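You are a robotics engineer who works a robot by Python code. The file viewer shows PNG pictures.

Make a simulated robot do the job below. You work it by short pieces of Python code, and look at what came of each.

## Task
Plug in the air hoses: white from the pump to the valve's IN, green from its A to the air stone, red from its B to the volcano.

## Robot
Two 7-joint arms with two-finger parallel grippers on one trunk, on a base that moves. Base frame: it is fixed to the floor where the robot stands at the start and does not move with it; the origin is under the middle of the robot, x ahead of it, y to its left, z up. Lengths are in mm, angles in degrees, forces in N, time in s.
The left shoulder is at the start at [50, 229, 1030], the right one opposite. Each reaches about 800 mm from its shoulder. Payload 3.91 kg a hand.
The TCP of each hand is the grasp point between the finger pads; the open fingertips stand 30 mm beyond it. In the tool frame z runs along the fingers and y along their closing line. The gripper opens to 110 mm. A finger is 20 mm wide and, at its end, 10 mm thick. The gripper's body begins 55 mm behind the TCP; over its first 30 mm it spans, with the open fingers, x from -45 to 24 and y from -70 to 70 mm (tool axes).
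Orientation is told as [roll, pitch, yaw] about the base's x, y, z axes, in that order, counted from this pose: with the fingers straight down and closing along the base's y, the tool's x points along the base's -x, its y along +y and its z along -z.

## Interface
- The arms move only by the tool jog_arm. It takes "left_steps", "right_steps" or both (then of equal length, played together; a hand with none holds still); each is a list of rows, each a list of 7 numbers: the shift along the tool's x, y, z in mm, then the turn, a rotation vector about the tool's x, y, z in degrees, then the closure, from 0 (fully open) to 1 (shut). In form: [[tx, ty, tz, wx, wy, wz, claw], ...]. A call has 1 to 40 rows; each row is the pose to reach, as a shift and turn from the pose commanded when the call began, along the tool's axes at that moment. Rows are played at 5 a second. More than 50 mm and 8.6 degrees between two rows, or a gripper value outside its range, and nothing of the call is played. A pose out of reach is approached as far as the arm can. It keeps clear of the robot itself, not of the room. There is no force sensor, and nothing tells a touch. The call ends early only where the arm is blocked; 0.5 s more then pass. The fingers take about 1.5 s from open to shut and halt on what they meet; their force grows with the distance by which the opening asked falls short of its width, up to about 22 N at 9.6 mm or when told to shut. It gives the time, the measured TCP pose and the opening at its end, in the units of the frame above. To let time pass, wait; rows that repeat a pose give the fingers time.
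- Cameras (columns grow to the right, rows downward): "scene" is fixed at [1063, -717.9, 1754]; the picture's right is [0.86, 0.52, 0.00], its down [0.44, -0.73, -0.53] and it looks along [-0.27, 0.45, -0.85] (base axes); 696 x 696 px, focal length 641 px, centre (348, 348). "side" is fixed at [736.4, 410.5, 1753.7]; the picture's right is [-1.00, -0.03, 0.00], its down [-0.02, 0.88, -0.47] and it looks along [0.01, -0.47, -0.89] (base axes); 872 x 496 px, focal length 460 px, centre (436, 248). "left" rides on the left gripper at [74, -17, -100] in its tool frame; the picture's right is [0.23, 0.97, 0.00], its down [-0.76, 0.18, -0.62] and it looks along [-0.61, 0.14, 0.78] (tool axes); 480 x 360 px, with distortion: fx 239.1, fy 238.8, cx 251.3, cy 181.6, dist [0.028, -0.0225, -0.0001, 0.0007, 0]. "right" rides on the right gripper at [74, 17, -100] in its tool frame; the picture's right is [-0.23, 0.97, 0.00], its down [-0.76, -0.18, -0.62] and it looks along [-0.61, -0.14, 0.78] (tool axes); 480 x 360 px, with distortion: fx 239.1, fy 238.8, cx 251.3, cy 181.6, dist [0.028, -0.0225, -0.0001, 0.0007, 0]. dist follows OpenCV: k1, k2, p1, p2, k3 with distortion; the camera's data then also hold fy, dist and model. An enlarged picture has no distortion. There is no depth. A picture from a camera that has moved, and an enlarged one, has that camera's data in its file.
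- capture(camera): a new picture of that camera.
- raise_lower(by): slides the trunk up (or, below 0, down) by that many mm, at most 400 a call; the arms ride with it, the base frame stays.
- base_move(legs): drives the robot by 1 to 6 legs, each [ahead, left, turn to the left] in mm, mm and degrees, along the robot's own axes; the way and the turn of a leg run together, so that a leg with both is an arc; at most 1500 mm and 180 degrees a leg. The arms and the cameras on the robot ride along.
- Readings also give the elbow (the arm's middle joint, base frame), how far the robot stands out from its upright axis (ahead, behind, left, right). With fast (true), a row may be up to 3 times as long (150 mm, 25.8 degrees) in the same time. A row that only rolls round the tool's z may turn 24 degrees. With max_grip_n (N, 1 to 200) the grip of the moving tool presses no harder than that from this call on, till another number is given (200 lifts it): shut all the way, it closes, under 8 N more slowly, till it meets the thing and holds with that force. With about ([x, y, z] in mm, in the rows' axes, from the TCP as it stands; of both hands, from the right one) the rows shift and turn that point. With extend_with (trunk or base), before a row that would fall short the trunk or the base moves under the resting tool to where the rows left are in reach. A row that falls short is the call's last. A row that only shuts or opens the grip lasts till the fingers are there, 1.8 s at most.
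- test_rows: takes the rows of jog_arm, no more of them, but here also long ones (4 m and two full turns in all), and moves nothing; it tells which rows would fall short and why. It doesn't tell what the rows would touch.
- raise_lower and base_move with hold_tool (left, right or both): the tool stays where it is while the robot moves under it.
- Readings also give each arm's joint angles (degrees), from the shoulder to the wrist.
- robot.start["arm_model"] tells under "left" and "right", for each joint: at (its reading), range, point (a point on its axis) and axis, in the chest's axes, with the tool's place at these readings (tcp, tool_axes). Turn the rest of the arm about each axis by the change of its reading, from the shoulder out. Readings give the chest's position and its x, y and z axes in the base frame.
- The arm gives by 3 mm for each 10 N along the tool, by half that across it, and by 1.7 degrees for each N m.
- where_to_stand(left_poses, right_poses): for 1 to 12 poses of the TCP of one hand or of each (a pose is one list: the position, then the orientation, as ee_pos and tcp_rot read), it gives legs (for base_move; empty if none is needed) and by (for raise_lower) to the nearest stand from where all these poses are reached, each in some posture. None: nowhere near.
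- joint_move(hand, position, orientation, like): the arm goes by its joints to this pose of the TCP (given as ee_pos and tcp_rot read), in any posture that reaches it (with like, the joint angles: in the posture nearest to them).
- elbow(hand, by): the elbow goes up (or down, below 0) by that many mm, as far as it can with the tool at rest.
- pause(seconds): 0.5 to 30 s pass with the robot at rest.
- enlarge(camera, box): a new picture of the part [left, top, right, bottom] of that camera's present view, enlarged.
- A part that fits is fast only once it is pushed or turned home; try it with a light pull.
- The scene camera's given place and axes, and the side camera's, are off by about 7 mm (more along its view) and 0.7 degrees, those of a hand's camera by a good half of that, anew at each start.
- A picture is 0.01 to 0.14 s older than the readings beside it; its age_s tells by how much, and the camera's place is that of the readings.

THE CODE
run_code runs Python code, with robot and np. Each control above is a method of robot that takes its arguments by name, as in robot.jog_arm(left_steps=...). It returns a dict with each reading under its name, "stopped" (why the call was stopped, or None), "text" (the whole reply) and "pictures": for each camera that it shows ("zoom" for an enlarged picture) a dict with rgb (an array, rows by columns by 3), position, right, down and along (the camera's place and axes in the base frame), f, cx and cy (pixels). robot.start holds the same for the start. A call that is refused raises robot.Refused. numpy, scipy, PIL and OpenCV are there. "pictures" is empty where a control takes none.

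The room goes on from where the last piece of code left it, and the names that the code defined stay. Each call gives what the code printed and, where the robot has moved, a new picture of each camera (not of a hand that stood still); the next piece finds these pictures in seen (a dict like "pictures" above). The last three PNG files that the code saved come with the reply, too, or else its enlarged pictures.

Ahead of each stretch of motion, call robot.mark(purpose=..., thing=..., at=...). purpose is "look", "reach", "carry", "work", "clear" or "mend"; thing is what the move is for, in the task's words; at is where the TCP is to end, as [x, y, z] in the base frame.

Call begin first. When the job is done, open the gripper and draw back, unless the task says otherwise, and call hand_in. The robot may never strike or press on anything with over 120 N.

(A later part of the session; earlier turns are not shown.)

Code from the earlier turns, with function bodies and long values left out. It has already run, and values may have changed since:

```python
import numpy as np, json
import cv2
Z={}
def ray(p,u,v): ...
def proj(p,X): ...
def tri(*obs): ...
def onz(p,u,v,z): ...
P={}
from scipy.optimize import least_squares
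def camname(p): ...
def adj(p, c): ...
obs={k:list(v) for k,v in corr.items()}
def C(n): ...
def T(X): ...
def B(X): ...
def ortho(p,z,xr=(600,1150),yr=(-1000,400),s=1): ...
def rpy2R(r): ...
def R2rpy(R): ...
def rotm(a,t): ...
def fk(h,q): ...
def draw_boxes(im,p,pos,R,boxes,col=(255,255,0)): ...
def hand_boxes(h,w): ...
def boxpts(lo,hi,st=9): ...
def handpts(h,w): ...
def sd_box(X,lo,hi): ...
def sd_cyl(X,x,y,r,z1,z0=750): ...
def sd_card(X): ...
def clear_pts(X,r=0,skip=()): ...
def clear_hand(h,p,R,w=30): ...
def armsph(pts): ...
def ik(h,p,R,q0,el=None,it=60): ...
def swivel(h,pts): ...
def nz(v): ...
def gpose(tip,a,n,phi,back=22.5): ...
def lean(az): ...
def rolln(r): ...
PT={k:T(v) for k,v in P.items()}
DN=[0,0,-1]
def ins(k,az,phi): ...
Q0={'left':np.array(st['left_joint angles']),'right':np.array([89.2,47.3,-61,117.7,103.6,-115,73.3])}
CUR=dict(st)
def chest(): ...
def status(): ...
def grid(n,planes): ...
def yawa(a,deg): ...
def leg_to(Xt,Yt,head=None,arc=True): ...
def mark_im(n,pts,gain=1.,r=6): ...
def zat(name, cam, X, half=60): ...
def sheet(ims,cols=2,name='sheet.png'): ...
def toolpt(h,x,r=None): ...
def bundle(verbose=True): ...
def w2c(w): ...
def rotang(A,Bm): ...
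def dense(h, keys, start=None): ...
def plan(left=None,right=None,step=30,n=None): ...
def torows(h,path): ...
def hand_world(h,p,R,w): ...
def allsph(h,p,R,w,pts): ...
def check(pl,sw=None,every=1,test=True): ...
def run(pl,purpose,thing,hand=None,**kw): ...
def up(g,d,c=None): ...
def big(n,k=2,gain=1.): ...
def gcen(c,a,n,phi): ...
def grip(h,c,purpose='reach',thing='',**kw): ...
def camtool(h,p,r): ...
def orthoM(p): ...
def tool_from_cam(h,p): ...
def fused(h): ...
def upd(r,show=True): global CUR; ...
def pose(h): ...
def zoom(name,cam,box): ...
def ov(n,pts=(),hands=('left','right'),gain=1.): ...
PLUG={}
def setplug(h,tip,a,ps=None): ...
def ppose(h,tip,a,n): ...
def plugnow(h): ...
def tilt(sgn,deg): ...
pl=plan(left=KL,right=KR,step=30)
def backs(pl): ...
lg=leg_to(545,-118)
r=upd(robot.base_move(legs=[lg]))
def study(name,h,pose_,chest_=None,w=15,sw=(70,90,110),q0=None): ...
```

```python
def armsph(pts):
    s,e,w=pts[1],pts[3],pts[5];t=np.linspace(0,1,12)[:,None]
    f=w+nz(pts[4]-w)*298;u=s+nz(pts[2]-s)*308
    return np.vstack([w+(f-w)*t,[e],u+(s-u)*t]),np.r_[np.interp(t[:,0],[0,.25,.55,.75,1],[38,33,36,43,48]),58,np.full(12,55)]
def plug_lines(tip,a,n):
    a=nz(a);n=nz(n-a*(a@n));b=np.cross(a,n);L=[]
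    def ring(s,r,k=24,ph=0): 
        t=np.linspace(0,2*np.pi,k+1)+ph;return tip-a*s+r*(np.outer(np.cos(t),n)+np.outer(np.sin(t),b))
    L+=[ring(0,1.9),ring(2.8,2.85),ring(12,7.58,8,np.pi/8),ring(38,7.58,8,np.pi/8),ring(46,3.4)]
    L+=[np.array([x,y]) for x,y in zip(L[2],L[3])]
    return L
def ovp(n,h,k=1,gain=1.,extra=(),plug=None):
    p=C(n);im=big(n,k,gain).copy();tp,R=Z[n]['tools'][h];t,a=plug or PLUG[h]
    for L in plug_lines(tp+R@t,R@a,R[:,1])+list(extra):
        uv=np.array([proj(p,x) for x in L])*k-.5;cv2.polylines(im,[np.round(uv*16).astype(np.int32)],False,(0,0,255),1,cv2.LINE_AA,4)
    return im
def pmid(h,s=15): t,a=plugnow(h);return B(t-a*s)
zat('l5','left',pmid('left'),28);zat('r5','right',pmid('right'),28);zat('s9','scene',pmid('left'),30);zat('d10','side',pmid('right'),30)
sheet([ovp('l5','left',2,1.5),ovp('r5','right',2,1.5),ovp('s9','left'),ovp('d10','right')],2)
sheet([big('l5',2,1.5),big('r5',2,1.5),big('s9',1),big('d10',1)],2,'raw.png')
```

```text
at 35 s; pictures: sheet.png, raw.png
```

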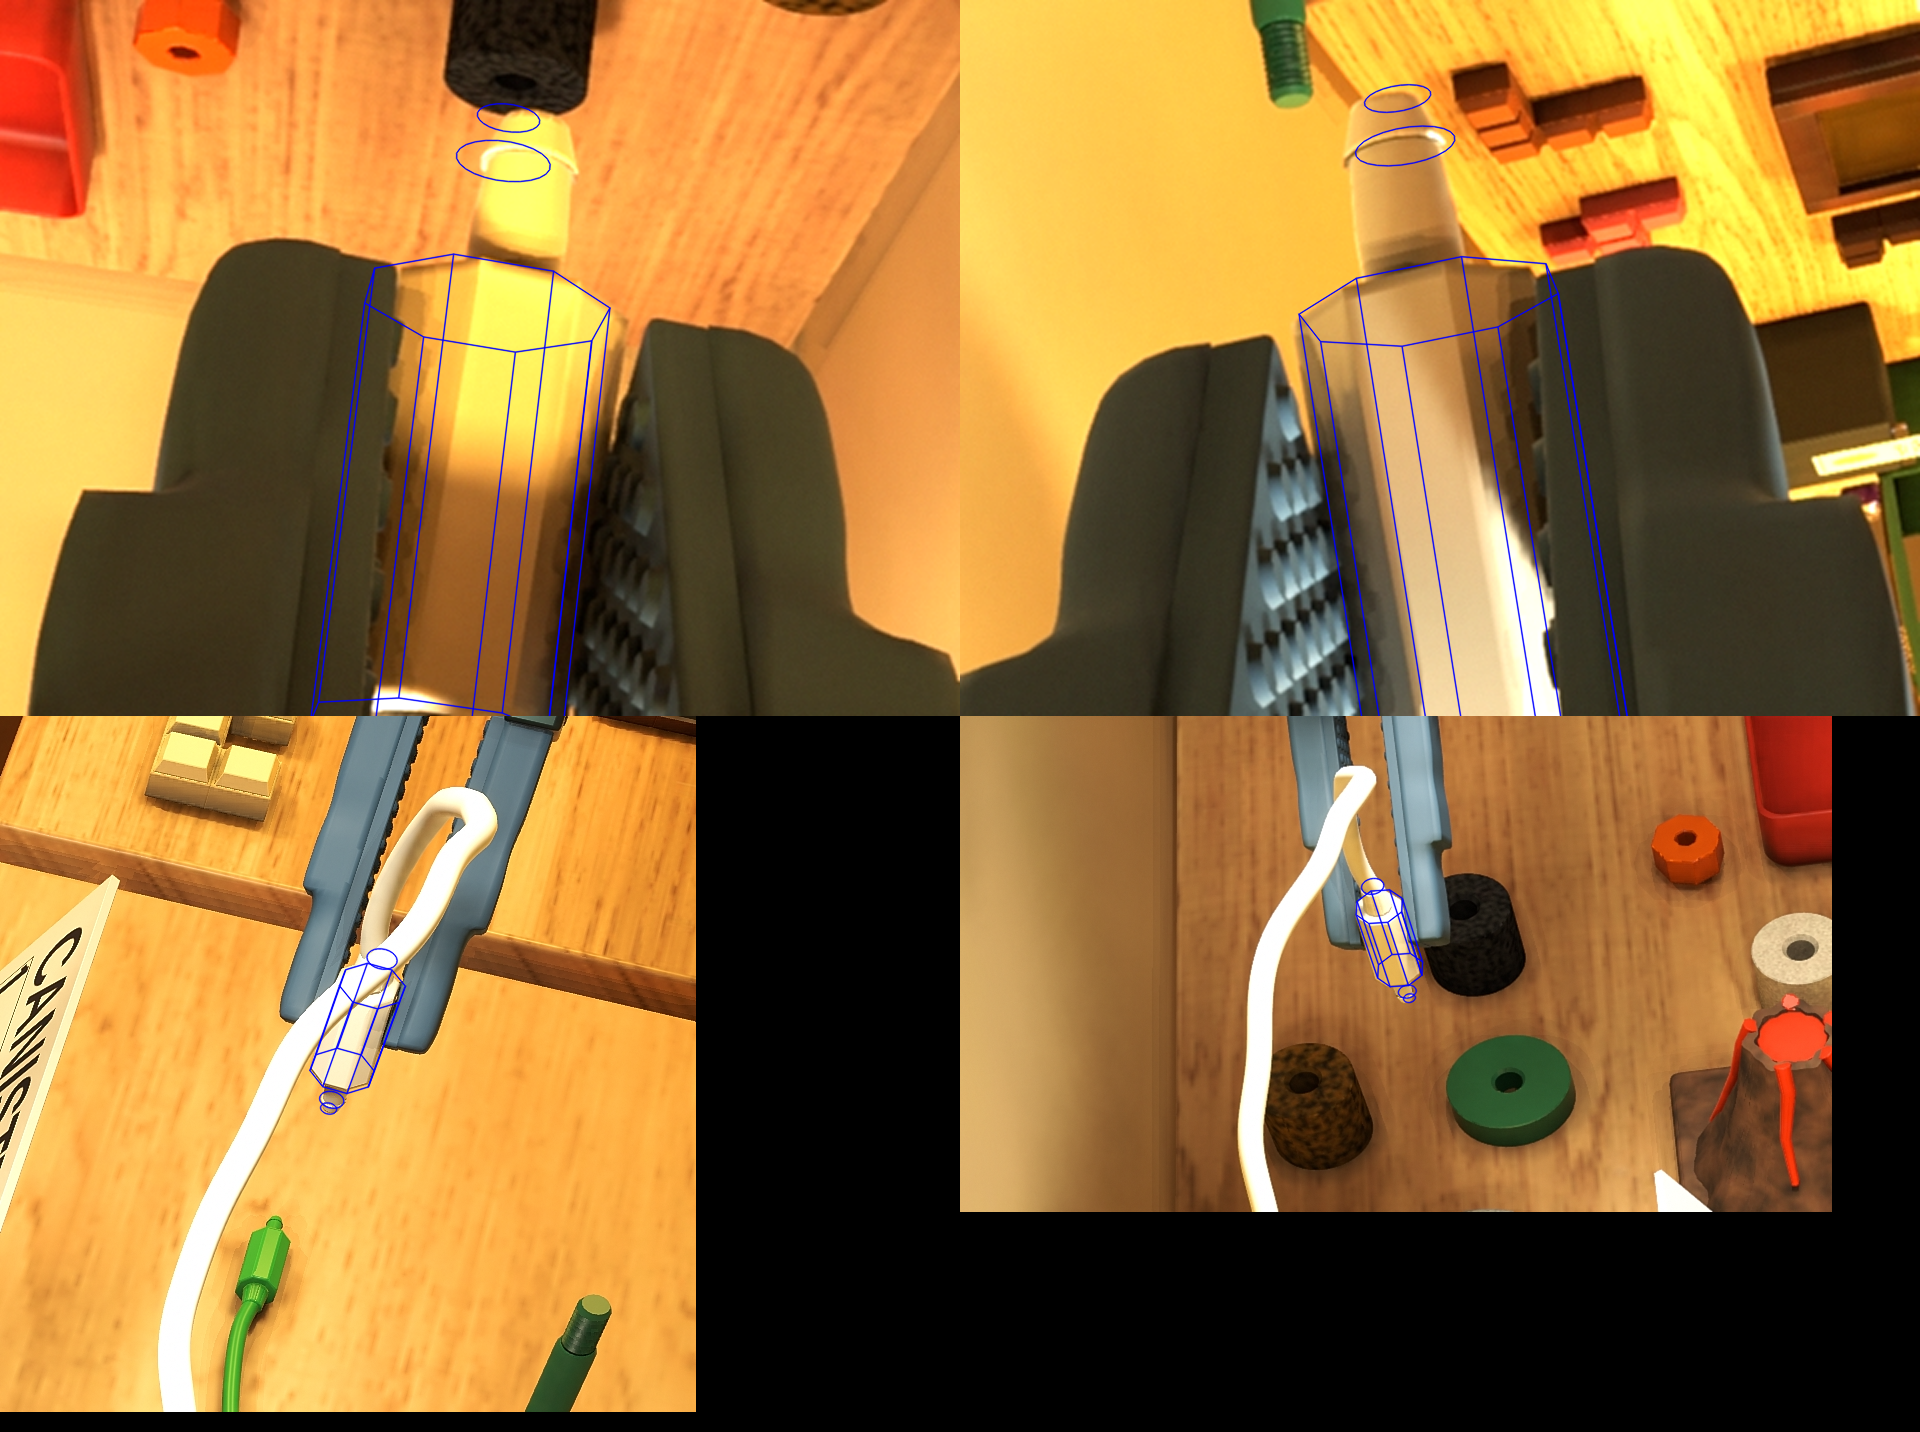

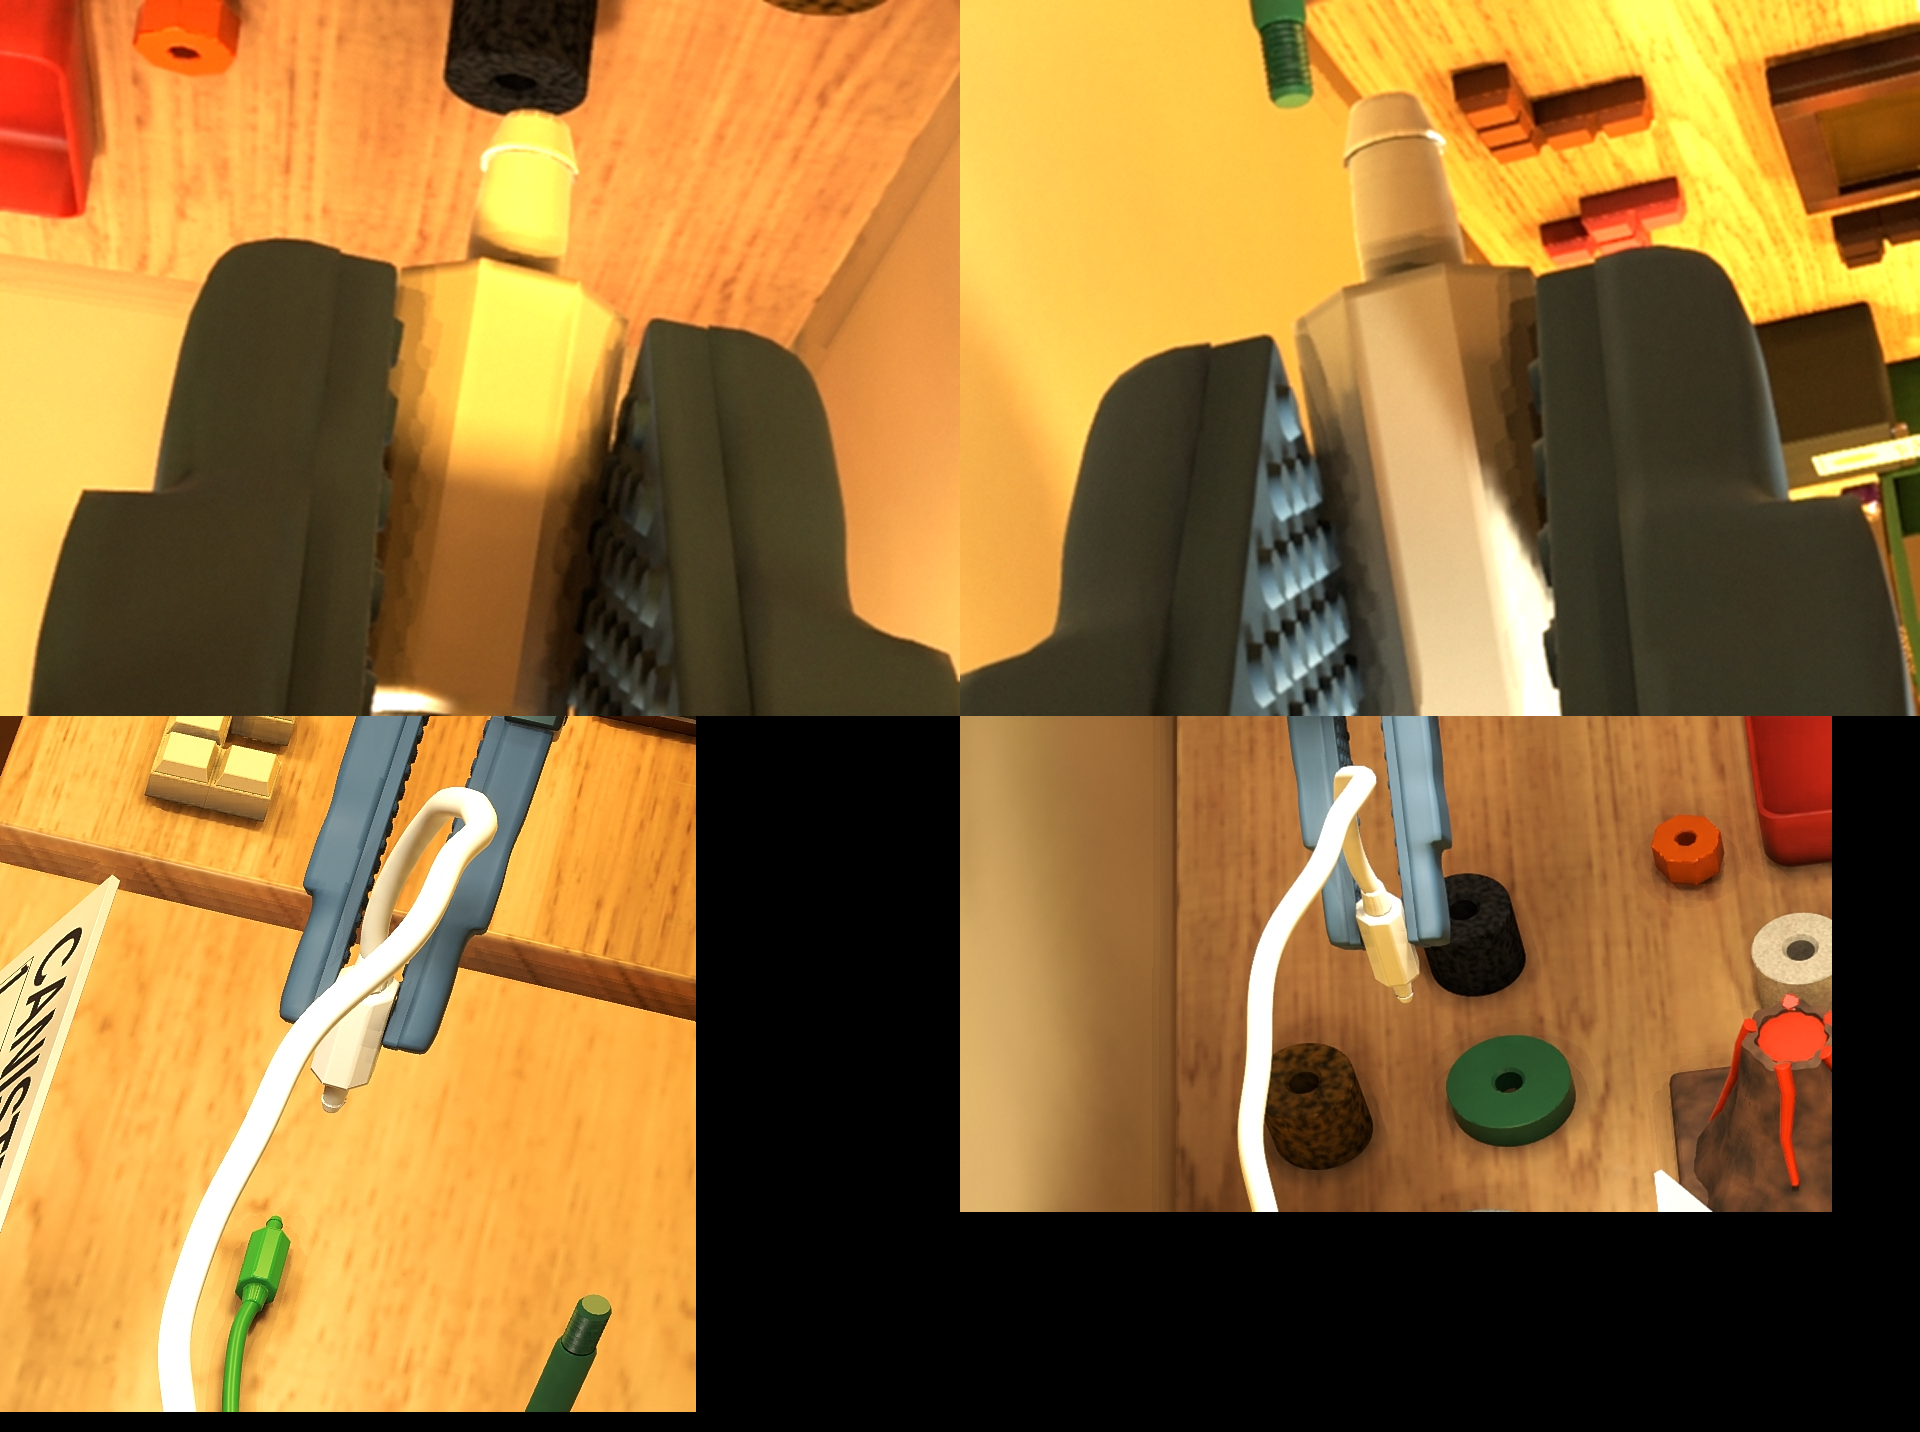

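```python
def fitplug(h,ob,sp=1.0,sphi=2.0,sy=.4,set_=True):
    # ob: (zoom name, s from tip along axis, u, v, sigma mm)
    t0,a0=PLUG[h];ph0=np.arctan2(a0[0],a0[2])
    def un(x): return x[:3],nz([np.sin(x[3]),x[4],np.cos(x[3])])
    def res(x):
        t,a=un(x);g=t-26*a;g0=t0-26*a0
        r=[g[1]/sy,x[4]/np.radians(1.5),(x[3]-ph0)/np.radians(sphi),(g[0]-g0[0])/sp,(g[2]-g0[2])/sp]
        for n,s_,u,v,sg in ob:
            p=C(n);tp,R=Z[n]['tools'][h];X=tp+R@(t-a*s_);r+=list((proj(p,X)-[u,v])*((X-p['position'])@p['along'])/p['f']/sg)
        return r
    s=least_squares(res,np.r_[t0,ph0,0]);t,a=un(s.x);print(h,t,a,'phi %.1f'%np.degrees(s.x[3]),'res',s.fun)
    if set_: PLUG[h]=(t,a)
fitplug('left',[('l5',2.8,529/2,169/2,.15),('s9',2.8,334,385,.8)])
fitplug('right',[('r5',2.8,435/2,154.5/2,.15),('d10',2.8,444,279,.8),('d10',46,414,172,.8)])
sheet([ovp('l5','left',2,1.5),ovp('r5','right',2,1.5)],2)
AZ={'pump':93,'IN':-100}
KL=[ppose('left',[1005,-215,1040],DN,lean(92)),ppose('left',PT['pump']+[0,8,60],DN,lean(93)),ppose('left',PT['pump']+[0,0,10],DN,lean(93))]
KR=[ppose('right',[975,-390,1040],DN,lean(-98)),ppose('right',PT['IN']+[0,-25,80],DN,lean(-100)),ppose('right',PT['IN']+[0,-15,40],DN,lean(-100))]
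pl=plan(left=KL,right=KR,step=30);check(pl,every=2);print(backs(pl))
```

```text
left [11.67  0.19 47.17] [0.66 0.01 0.75] phi 41.7 res [ 0.13  0.2  -0.09 -0.12  0.02 -0.28 -0.08  1.24  0.23]
right [13.91 -0.19 46.27] [ 0.73 -0.01  0.68] phi 47.1 res [ 0.02 -0.29 -0.34 -0.43  0.55 -0.05 -0.06  0.32 -0.37 -0.23 -0.18]
 0 | l [ 945 -139 1150] e0 sw86 q[-84  98 108 -58 -32] fin(109.7, card) body(121.9, wall) arm(143.6, wall) | r [ 938 -435 1149] e0 sw88 q[-85  92 134 -75 -74] fin(107.4, card) body(133.9, wall) arm(164.4, wall) | L-R 240
 2 | l [ 971 -160 1131] e0 sw85 q[-85  90 107 -57 -33] fin(109.2, card) body(98.0, wall) arm(120.1, wall) | r [ 954 -426 1123] e0 sw90 q[-86  90 134 -72 -75] fin(94.9, card) body(118.0, wall) arm(150.9, wall) | L-R 209
 4 | l [ 999 -187 1095] e0 sw85 q[-86  80 106 -54 -35] fin(105.9, wall) body(70.4, wall) arm(94.4, wall) | r [ 971 -415 1083] e0 sw93 q[-88  88 133 -66 -75] fin(85.1, card) body(99.3, card) arm(138.0, wall) | L-R 172
 6 | l [1012 -202 1052] e0 sw85 q[-88  74 105 -52 -38] fin(93.1, wall) body(57.9, wall) arm(83.1, wall) | r [ 980 -406 1040] e0 sw95 q[-90  85 133 -61 -79] fin(80.1, card) body(67.1, card) arm(131.2, wall) | L-R 148
 8 | l [1020 -213 1000] e0 sw83 q[-89  66 105 -49 -44] fin(84.3, wall) body(49.3, wall) arm(75.2, wall) | r [ 986 -398  994] e0 sw98 q[-91  81 134 -57 -83] fin(83.7, card) body(49.3, card) arm(126.5, wall) | L-R 131
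10 | l [1025 -221  946] e0 sw81 q[-89  57 105 -46 -51] fin(79.9, wall) body(42.4, rod) arm(71.6, wall) | r [ 989 -390  949] e0 sw99 q[-91  77 135 -53 -87] fin(87.1, strut) body(49.2, card) arm(119.6, card) | L-R 114
12 | l [1025 -229  898] e0 sw78 q[-88  47 106 -45 -58] fin(40.5, pump) body(43.0, rod) arm(35.3, card) | r [ 989 -381  908] e0 sw100 q[-91  72 136 -51 -92] fin(67.3, valve) body(56.9, card) arm(100.6, card) | L-R 98
14 | l [1025 -232  881] e0 sw77 q[-87  42 107 -45 -62] fin(22.9, pump) body(44.8, wall) arm(21.4, card) | r [ 989 -377  893] e0 sw101 q[-91  70 137 -50 -93] fin(52.5, valve) body(63.0, card) arm(95.3, card) | L-R 92
every row is in reach
[249, 237, 219, 199, 183, 170, 160, 150, 142, 134, 126, 117, 110, 105, 104]
at 35 s; pictures: scene, side, sheet.png
```

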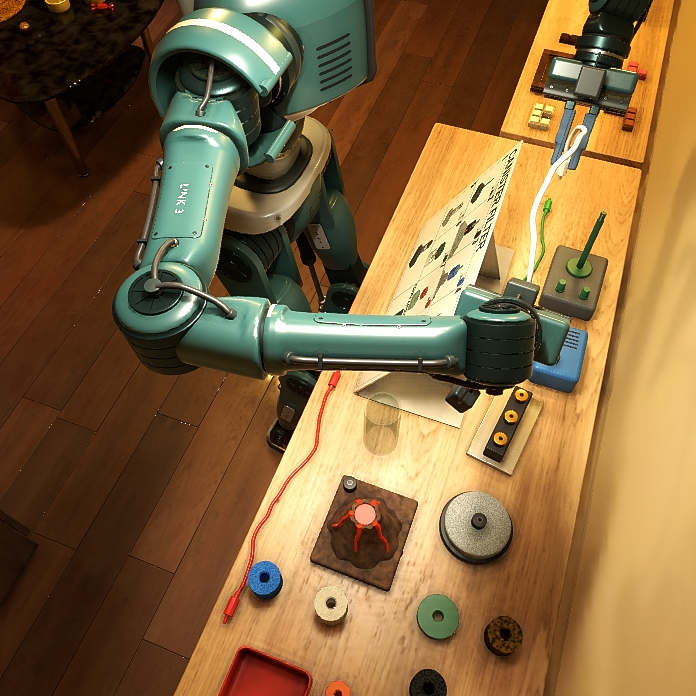

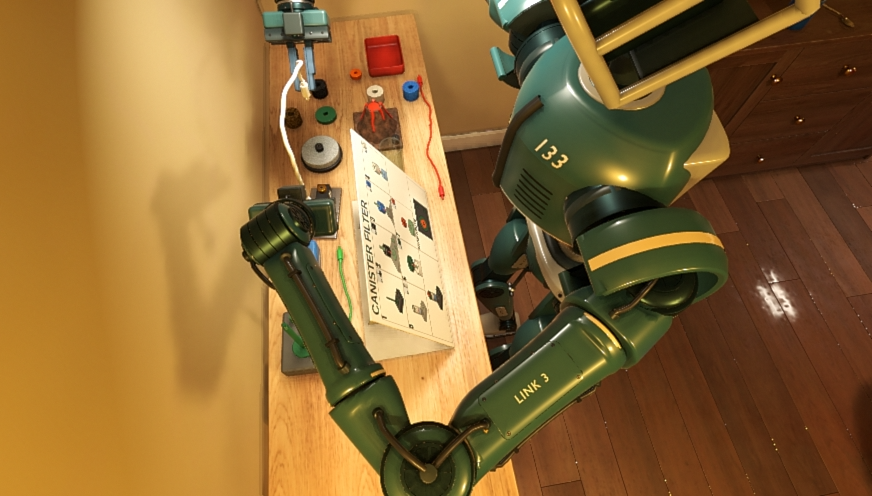

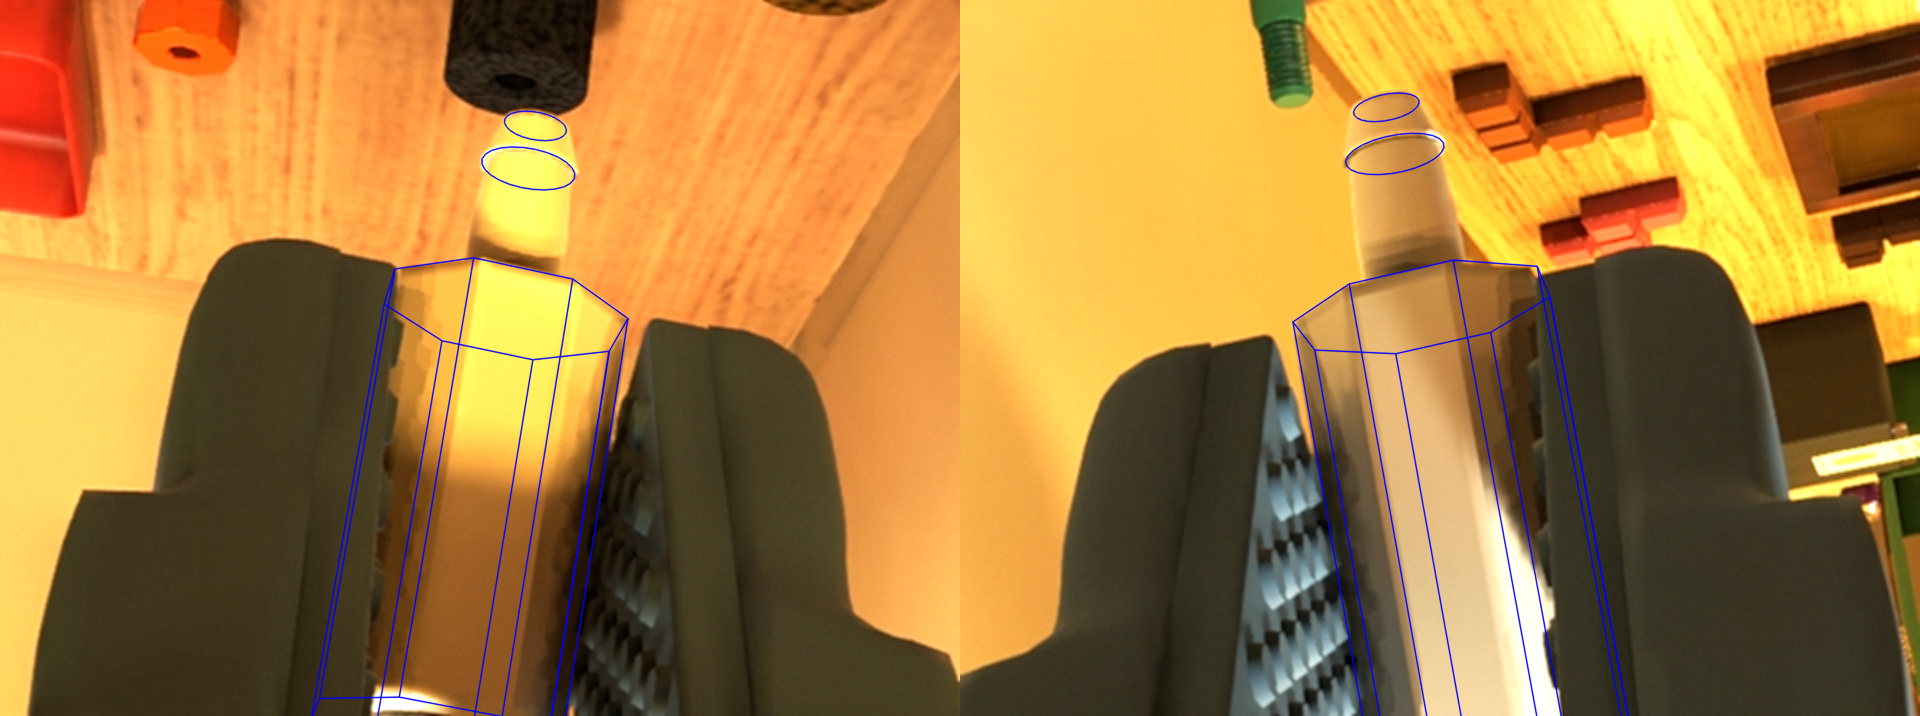

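```python
def tx(d): return [-np.sin(np.radians(d)),0,-np.cos(np.radians(d))]
KL=[ppose('left',[985,-185,1085],tx(15),lean(94)),ppose('left',[1003,-240,990],tx(16),lean(97))]
KR=[ppose('right',[970,-400,1085],tx(18),lean(-99)),ppose('right',[985,-352,985],tx(22),lean(-103))]
pl=plan(left=KL,right=KR,step=24);check(pl,every=2);print(backs(pl))
```

```text
0 | l [ 946 -137 1152] e0 sw85 q[-84  98 109 -59 -32] fin(111.4, card) body(120.8, wall) arm(141.4, wall) | r [ 939 -436 1151] e0 sw88 q[-85  91 134 -77 -73] fin(110.3, card) body(132.2, wall) arm(161.5, wall) | L-R 243
 2 | l [ 972 -147 1144] e0 sw85 q[-83  87 114 -62 -33] fin(119.8, card) body(87.6, wall) arm(103.4, wall) | r [ 960 -433 1144] e0 sw88 q[-86  83 135 -81 -68] fin(114.8, card) body(104.8, wall) arm(127.7, wall) | L-R 229
 4 | l [ 994 -162 1127] e0 sw84 q[-84  75 119 -66 -32] fin(102.2, wall) body(56.8, wall) arm(67.6, wall) | r [ 978 -425 1128] e0 sw90 q[-88  75 136 -85 -63] fin(114.0, card) body(76.9, wall) arm(93.2, wall) | L-R 205
 6 | l [1004 -179 1104] e0 sw84 q[-85  70 118 -65 -33] fin(92.9, wall) body(47.6, wall) arm(59.0, wall) | r [ 987 -414 1103] e0 sw91 q[-89  72 136 -83 -62] fin(105.5, card) body(66.8, wall) arm(82.1, wall) | L-R 177
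 8 | l [1010 -198 1070] e0 sw84 q[-86  65 117 -62 -35] fin(86.7, wall) body(41.7, wall) arm(53.9, wall) | r [ 994 -396 1067] e0 sw93 q[-91  71 135 -79 -62] fin(96.6, card) body(60.2, wall) arm(75.3, wall) | L-R 140
10 | l [1012 -215 1037] e0 sw83 q[-87  60 116 -60 -36] fin(84.8, wall) body(40.0, wall) arm(52.8, wall) | r [ 996 -378 1031] e0 sw95 q[-92  70 135 -75 -62] fin(93.3, card) body(58.0, wall) arm(72.8, wall) | L-R 105
11 | l [1012 -218 1032] e0 sw83 q[-87  59 115 -60 -37] fin(84.8, wall) body(40.0, wall) arm(52.9, wall) | r [ 996 -376 1026] e0 sw95 q[-92  70 135 -74 -62] fin(93.4, card) body(58.0, wall) arm(72.8, wall) | L-R 100
every row is in reach
[252, 247, 238, 228, 216, 203, 188, 171, 151, 131, 117, 112]
at 35 s; pictures: scene, side
```

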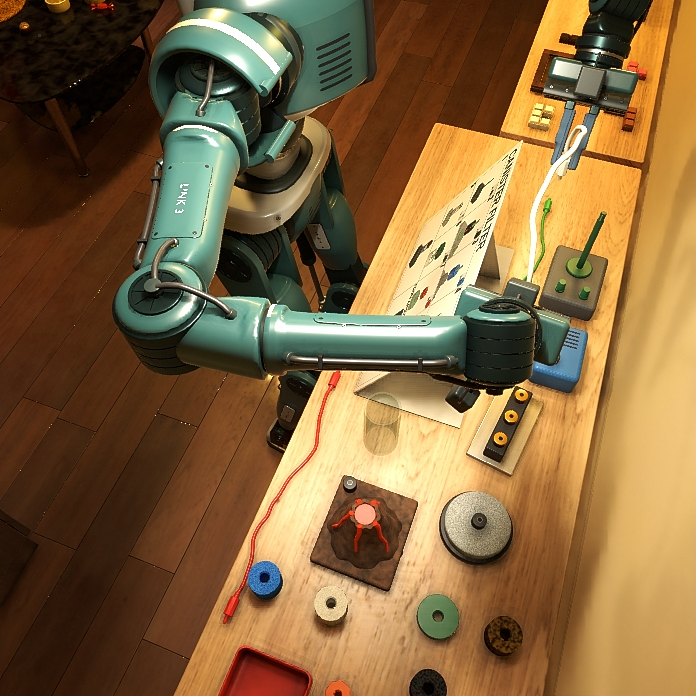

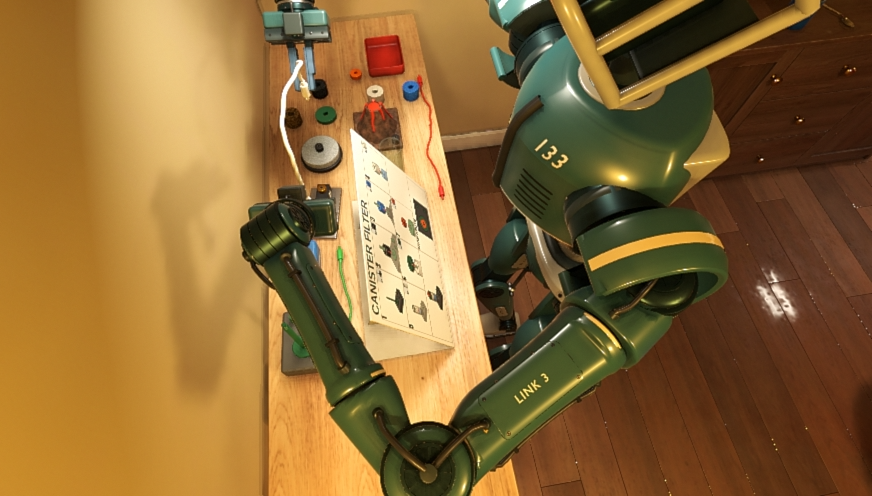

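```python
r=run(pl,'carry','white hose')
cp,cR=chest();p,R=pose('left')
q,e=ik('left',cR.T@(p-cp),cR.T@R,CUR['left_joint angles'],110,200);dz=fk('left',q)[2][3][2]-fk('left',CUR['left_joint angles'])[2][3][2]
print(q,e,dz)
```

```text
t 37.4 stopped None chest [ 483.55 -120.13 1266.3 ] head [500.8, -34.0, 10.1] out [602.0, 295.0, 318.0, 522.0]
  left [1011.09 -217.06 1031.31] rpy [-20.3, -38.1, -59.4] w 12.8 q [ 77   8 -86  61 114 -60 -36] sw 82 arm (56.3, 'wall') hand ((87.2, 'wall'), (41.7, 'wall'))
  right [ 995.61 -375.83 1025.77] rpy [28.3, -38.6, 68.3] w 12.8 q [ 78  53 -91  70 135 -74 -62] sw 95 arm (73.4, 'wall') hand ((94.2, 'card'), (58.6, 'wall'))
  err left [-1.12  0.45 -0.78] 0.37 deg
  err right [-0.22  0.07  0.2 ] 0.25 deg
[  90.91    5.89 -112.31   60.14  144.58  -48.82  -46.95] 0.0015552143277934762 64.09276688406383
at 37 s; pictures: scene, right, left, side
```

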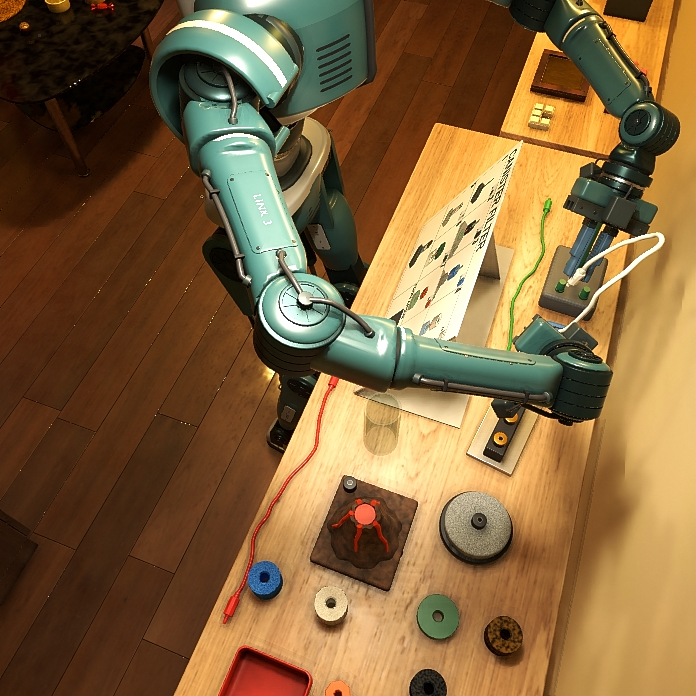

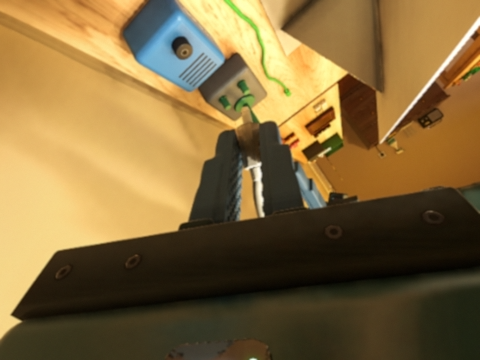

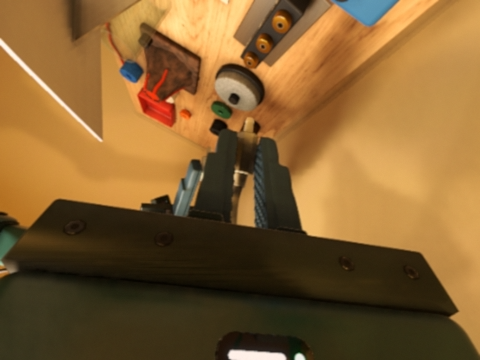

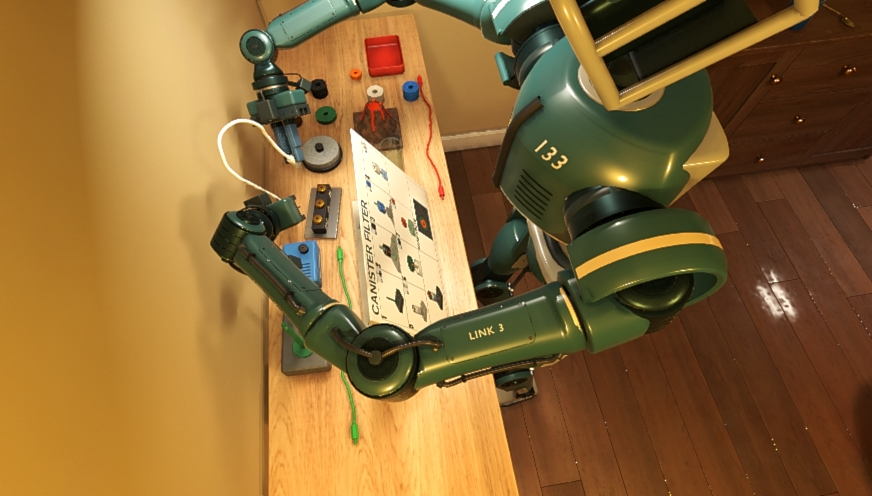

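```python
robot.mark(purpose='carry',thing='white hose',at=CUR['left_ee_pos'])
r=upd(robot.elbow(hand='left',by=66))
zat('l6','left',P['IN'],25);zat('r6','right',P['pump'],25)
KL=[ppose('left',PT['pump']+[-6,4,70],tx(4),lean(94)),ppose('left',PT['pump']+[0,0,12],DN,lean(93))]
KR=[ppose('right',PT['IN']+[-2,-10,85],tx(8),lean(-101)),ppose('right',PT['IN']+[0,-6,30],DN,lean(-100))]
pl=plan(left=KL,right=KR,step=22);check(pl,every=1);print(backs(pl))
sheet([ov('l6',P.values()),ov('r6',P.values())]);print(proj(C('l6'),P['IN']),proj(C('r6'),P['pump']))
```

```text
t 38.7 stopped None chest [ 484.2  -121.06 1267.9 ] head [500.8, -34.0, 10.1] out [602.0, 295.0, 314.0, 523.0]
  left [1011.65 -217.75 1031.53] rpy [-20.8, -38.1, -58.9] w 12.8 q [  92    6 -114   60  147  -48  -48] sw 112 arm (54.4, 'wall') hand ((86.5, 'wall'), (40.8, 'wall'))
  right [ 995.56 -376.12 1025.87] rpy [28.3, -38.6, 68.3] w 12.8 q [ 78  53 -91  70 135 -74 -62] sw 95 arm (72.9, 'wall') hand ((94.2, 'card'), (58.6, 'wall'))
 0 | l [1012 -218 1027] e0 sw112 q[-114   60  147  -48  -49] fin(85.1, wall) body(40.8, wall) arm(54.5, wall) | r [ 995 -376 1021] e0 sw95 q[-91  71 135 -73 -63] fin(93.5, card) body(59.4, wall) arm(75.3, wall) | L-R 99
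 1 | l [1014 -220 1013] e0 sw111 q[-114   59  146  -46  -51] fin(84.3, wall) body(40.9, wall) arm(56.1, wall) | r [ 995 -375 1008] e0 sw96 q[-91  71 134 -71 -66] fin(95.0, card) body(61.8, wall) arm(79.9, wall) | L-R 97
 2 | l [1016 -223  995] e0 sw111 q[-115   58  144  -44  -53] fin(83.4, wall) body(41.2, wall) arm(58.5, wall) | r [ 995 -375  990] e0 sw96 q[-91  72 134 -67 -69] fin(95.5, card) body(58.5, card) arm(86.3, wall) | L-R 95
 3 | l [1019 -225  976] e0 sw111 q[-115   56  143  -42  -56] fin(82.7, wall) body(42.0, wall) arm(61.2, wall) | r [ 994 -374  972] e0 sw97 q[-91  72 133 -64 -72] fin(90.9, strut) body(57.8, card) arm(92.8, wall) | L-R 92
 4 | l [1020 -227  957] e0 sw110 q[-115   55  142  -40  -58] fin(82.4, wall) body(43.2, wall) arm(64.2, wall) | r [ 993 -373  954] e0 sw97 q[-90  72 133 -61 -76] fin(82.5, strut) body(59.2, card) arm(99.4, wall) | L-R 90
 5 | l [1022 -228  939] e0 sw109 q[-115   53  141  -38  -61] fin(80.3, pump) body(44.6, wall) arm(67.3, wall) | r [ 993 -372  936] e0 sw98 q[-90  72 133 -58 -80] fin(77.7, strut) body(58.7, card) arm(105.9, wall) | L-R 88
 6 | l [1023 -230  920] e0 sw108 q[-115   50  140  -37  -64] fin(61.9, pump) body(44.2, rod) arm(68.5, wall) | r [ 992 -370  919] e0 sw98 q[-89  71 133 -55 -84] fin(76.3, strut) body(56.9, card) arm(101.5, card) | L-R 86
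 7 | l [1024 -231  901] e0 sw107 q[-114   47  140  -36  -67] fin(43.4, pump) body(44.6, wall) arm(69.9, wall) | r [ 991 -369  901] e0 sw98 q[-89  70 134 -52 -88] fin(59.5, valve) body(60.5, card) arm(93.4, card) | L-R 84
 8 | l [1025 -232  887] e0 sw105 q[-114   44  140  -36  -69] fin(29.5, pump) body(44.7, wall) arm(58.7, card) | r [ 990 -368  887] e0 sw98 q[-88  70 134 -50 -91] fin(46.8, valve) body(65.0, card) arm(88.7, card) | L-R 82
 9 | l [1025 -232  883] e0 sw105 q[-114   43  140  -36  -70] fin(24.9, pump) body(44.8, wall) arm(54.6, card) | r [ 989 -368  883] e0 sw98 q[-88  69 134 -49 -92] fin(42.5, valve) body(66.5, card) arm(87.4, card) | L-R 82
every row is in reach
[112, 109, 107, 104, 102, 100, 98, 96, 95, 94]
[241.53 146.  ] [248.92 181.02]
at 39 s; pictures: scene, side, sheet.png
```

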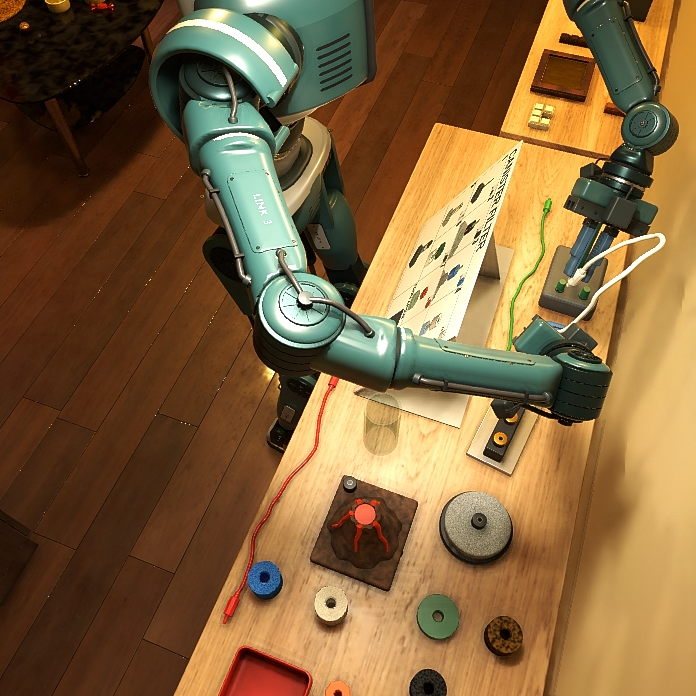

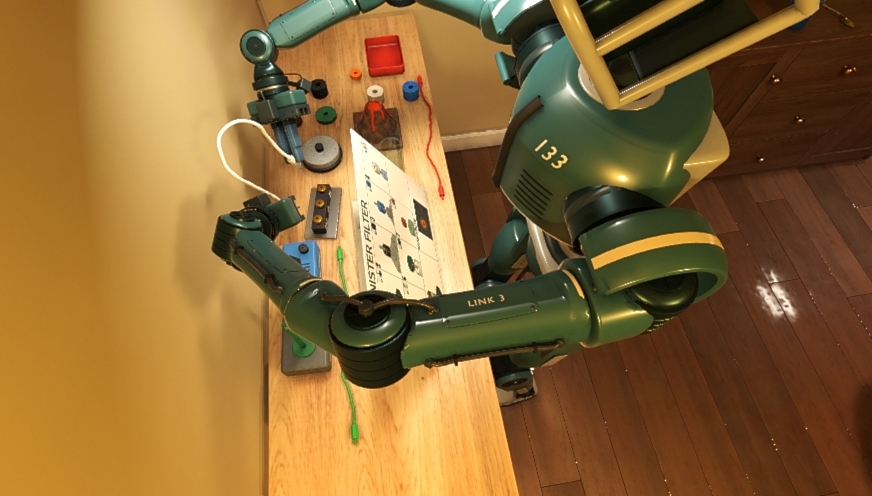

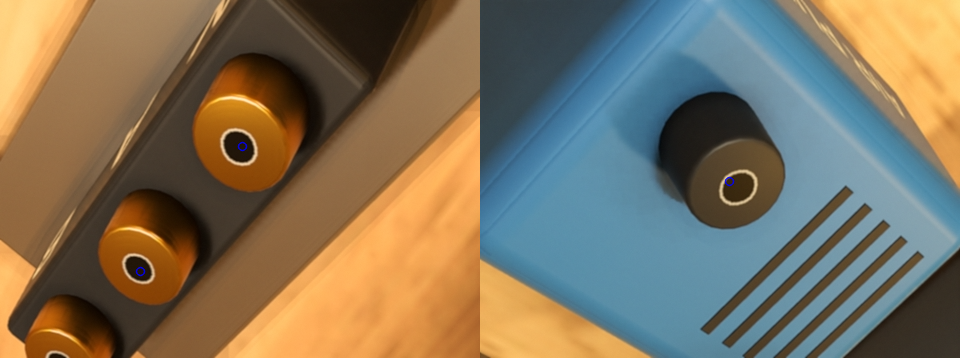

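```python
obs['IN'].append(('l6',238,147));obs['A'].append(('l6',138.5,269));obs['pump'].append(('r6',258,187))
s=bundle()
for k in ['pump','IN','A','B','stone','volc']: print(k,PT[k])
fitplug('left',[('l5',2.8,529/2,169/2,.15),('s9',2.8,334,385,.8)])
fitplug('right',[('r5',2.8,435/2,154.5/2,.15),('d10',2.8,444,279,.8),('d10',46,414,172,.8)])
KL=[ppose('left',PT['pump']+[-6,4,70],tx(4),lean(94)),ppose('left',PT['pump']+[0,0,7],DN,lean(93))]
KR=[ppose('right',PT['IN']+[-2,-10,80],tx(8),lean(-101)),ppose('right',PT['IN']+[0,0,9],DN,lean(-100))]
pl=plan(left=KL,right=KR,step=20)
r=run(pl,'carry','white hose')
def ring(X,r,k=24):
    t=np.linspace(0,2*np.pi,k+1);return np.array(X)+r*np.c_[np.cos(t),np.sin(t),0*t]
def portl(k): return [ring(P[k],3.4),ring(P[k],10)]
zat('l7','left',P['pump']+[0,0,8],28);zat('r7','right',P['IN']+[0,0,8],28);zat('s10','scene',(P['pump']+P['IN'])/2,30);zat('d11','side',(P['pump']+P['IN'])/2,30)
sheet([ovp('l7','left',2,1.3,portl('pump')),ovp('r7','right',2,1.3,portl('IN')),ovp('s10','left',1,1,portl('pump')),ovp('d11','right',1,1,portl('IN'))],2)
```

```text
cost 26.44595609691867 plug z 767.2144627048101 {'scene': array([-3.07, -1.58, -3.88, -0.07, -0.78,  0.12]), 'side': array([ 0.96,  2.15, -3.8 , -0.16, -0.2 ,  0.13]), 'left': array([ 3.73,  0.78, -2.55,  0.37,  0.04,  0.2 ]), 'right': array([ 1.09,  2.97,  4.61, -0.08, -0.25,  0.16])}
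pump [1025.98 -254.3   828.68]
IN [ 993.2  -337.29  812.43]
A [ 986.38 -382.06  812.75]
B [ 979.57 -426.3   812.52]
stone [ 982.1  -563.9   808.36]
volc [ 778.32 -573.47  794.4 ]
left [11.9   0.12 46.63] [0.67 0.   0.74] phi 42.2 res [ 0.08  0.13  0.25  0.06 -0.39 -0.45 -0.08  2.06  0.82]
right [13.86 -0.2  46.37] [ 0.73 -0.01  0.68] phi 47.0 res [ 0.11 -0.35 -0.08  0.    0.04  0.   -0.01  0.11 -0.04 -0.36  0.02]
t 41.5 stopped None chest [ 484.12 -120.95 1268.3 ] head [500.8, -34.0, 10.1] out [596.0, 295.0, 295.0, 507.0]
  left [1025.05 -230.7   877.85] rpy [-0.3, -41.5, -76.1] w 12.8 q [  69   -2 -106   42  130  -38  -68] sw 97 arm (43.9, 'card') hand ((20.3, 'pump'), (44.1, 'rod'))
  right [ 990.43 -361.58  862.88] rpy [1.0, -46.5, 89.3] w 12.8 q [ 56  48 -87  66 134 -49 -94] sw 98 arm (80.5, 'card') hand ((22.2, 'valve'), (56.8, 'strut'))
  err left [ 0.3   1.14 -0.37] 0.67 deg
  err right [ 1.49 -0.23 -0.33] 0.49 deg
at 41 s; pictures: scene, right, left, side, sheet.png
```

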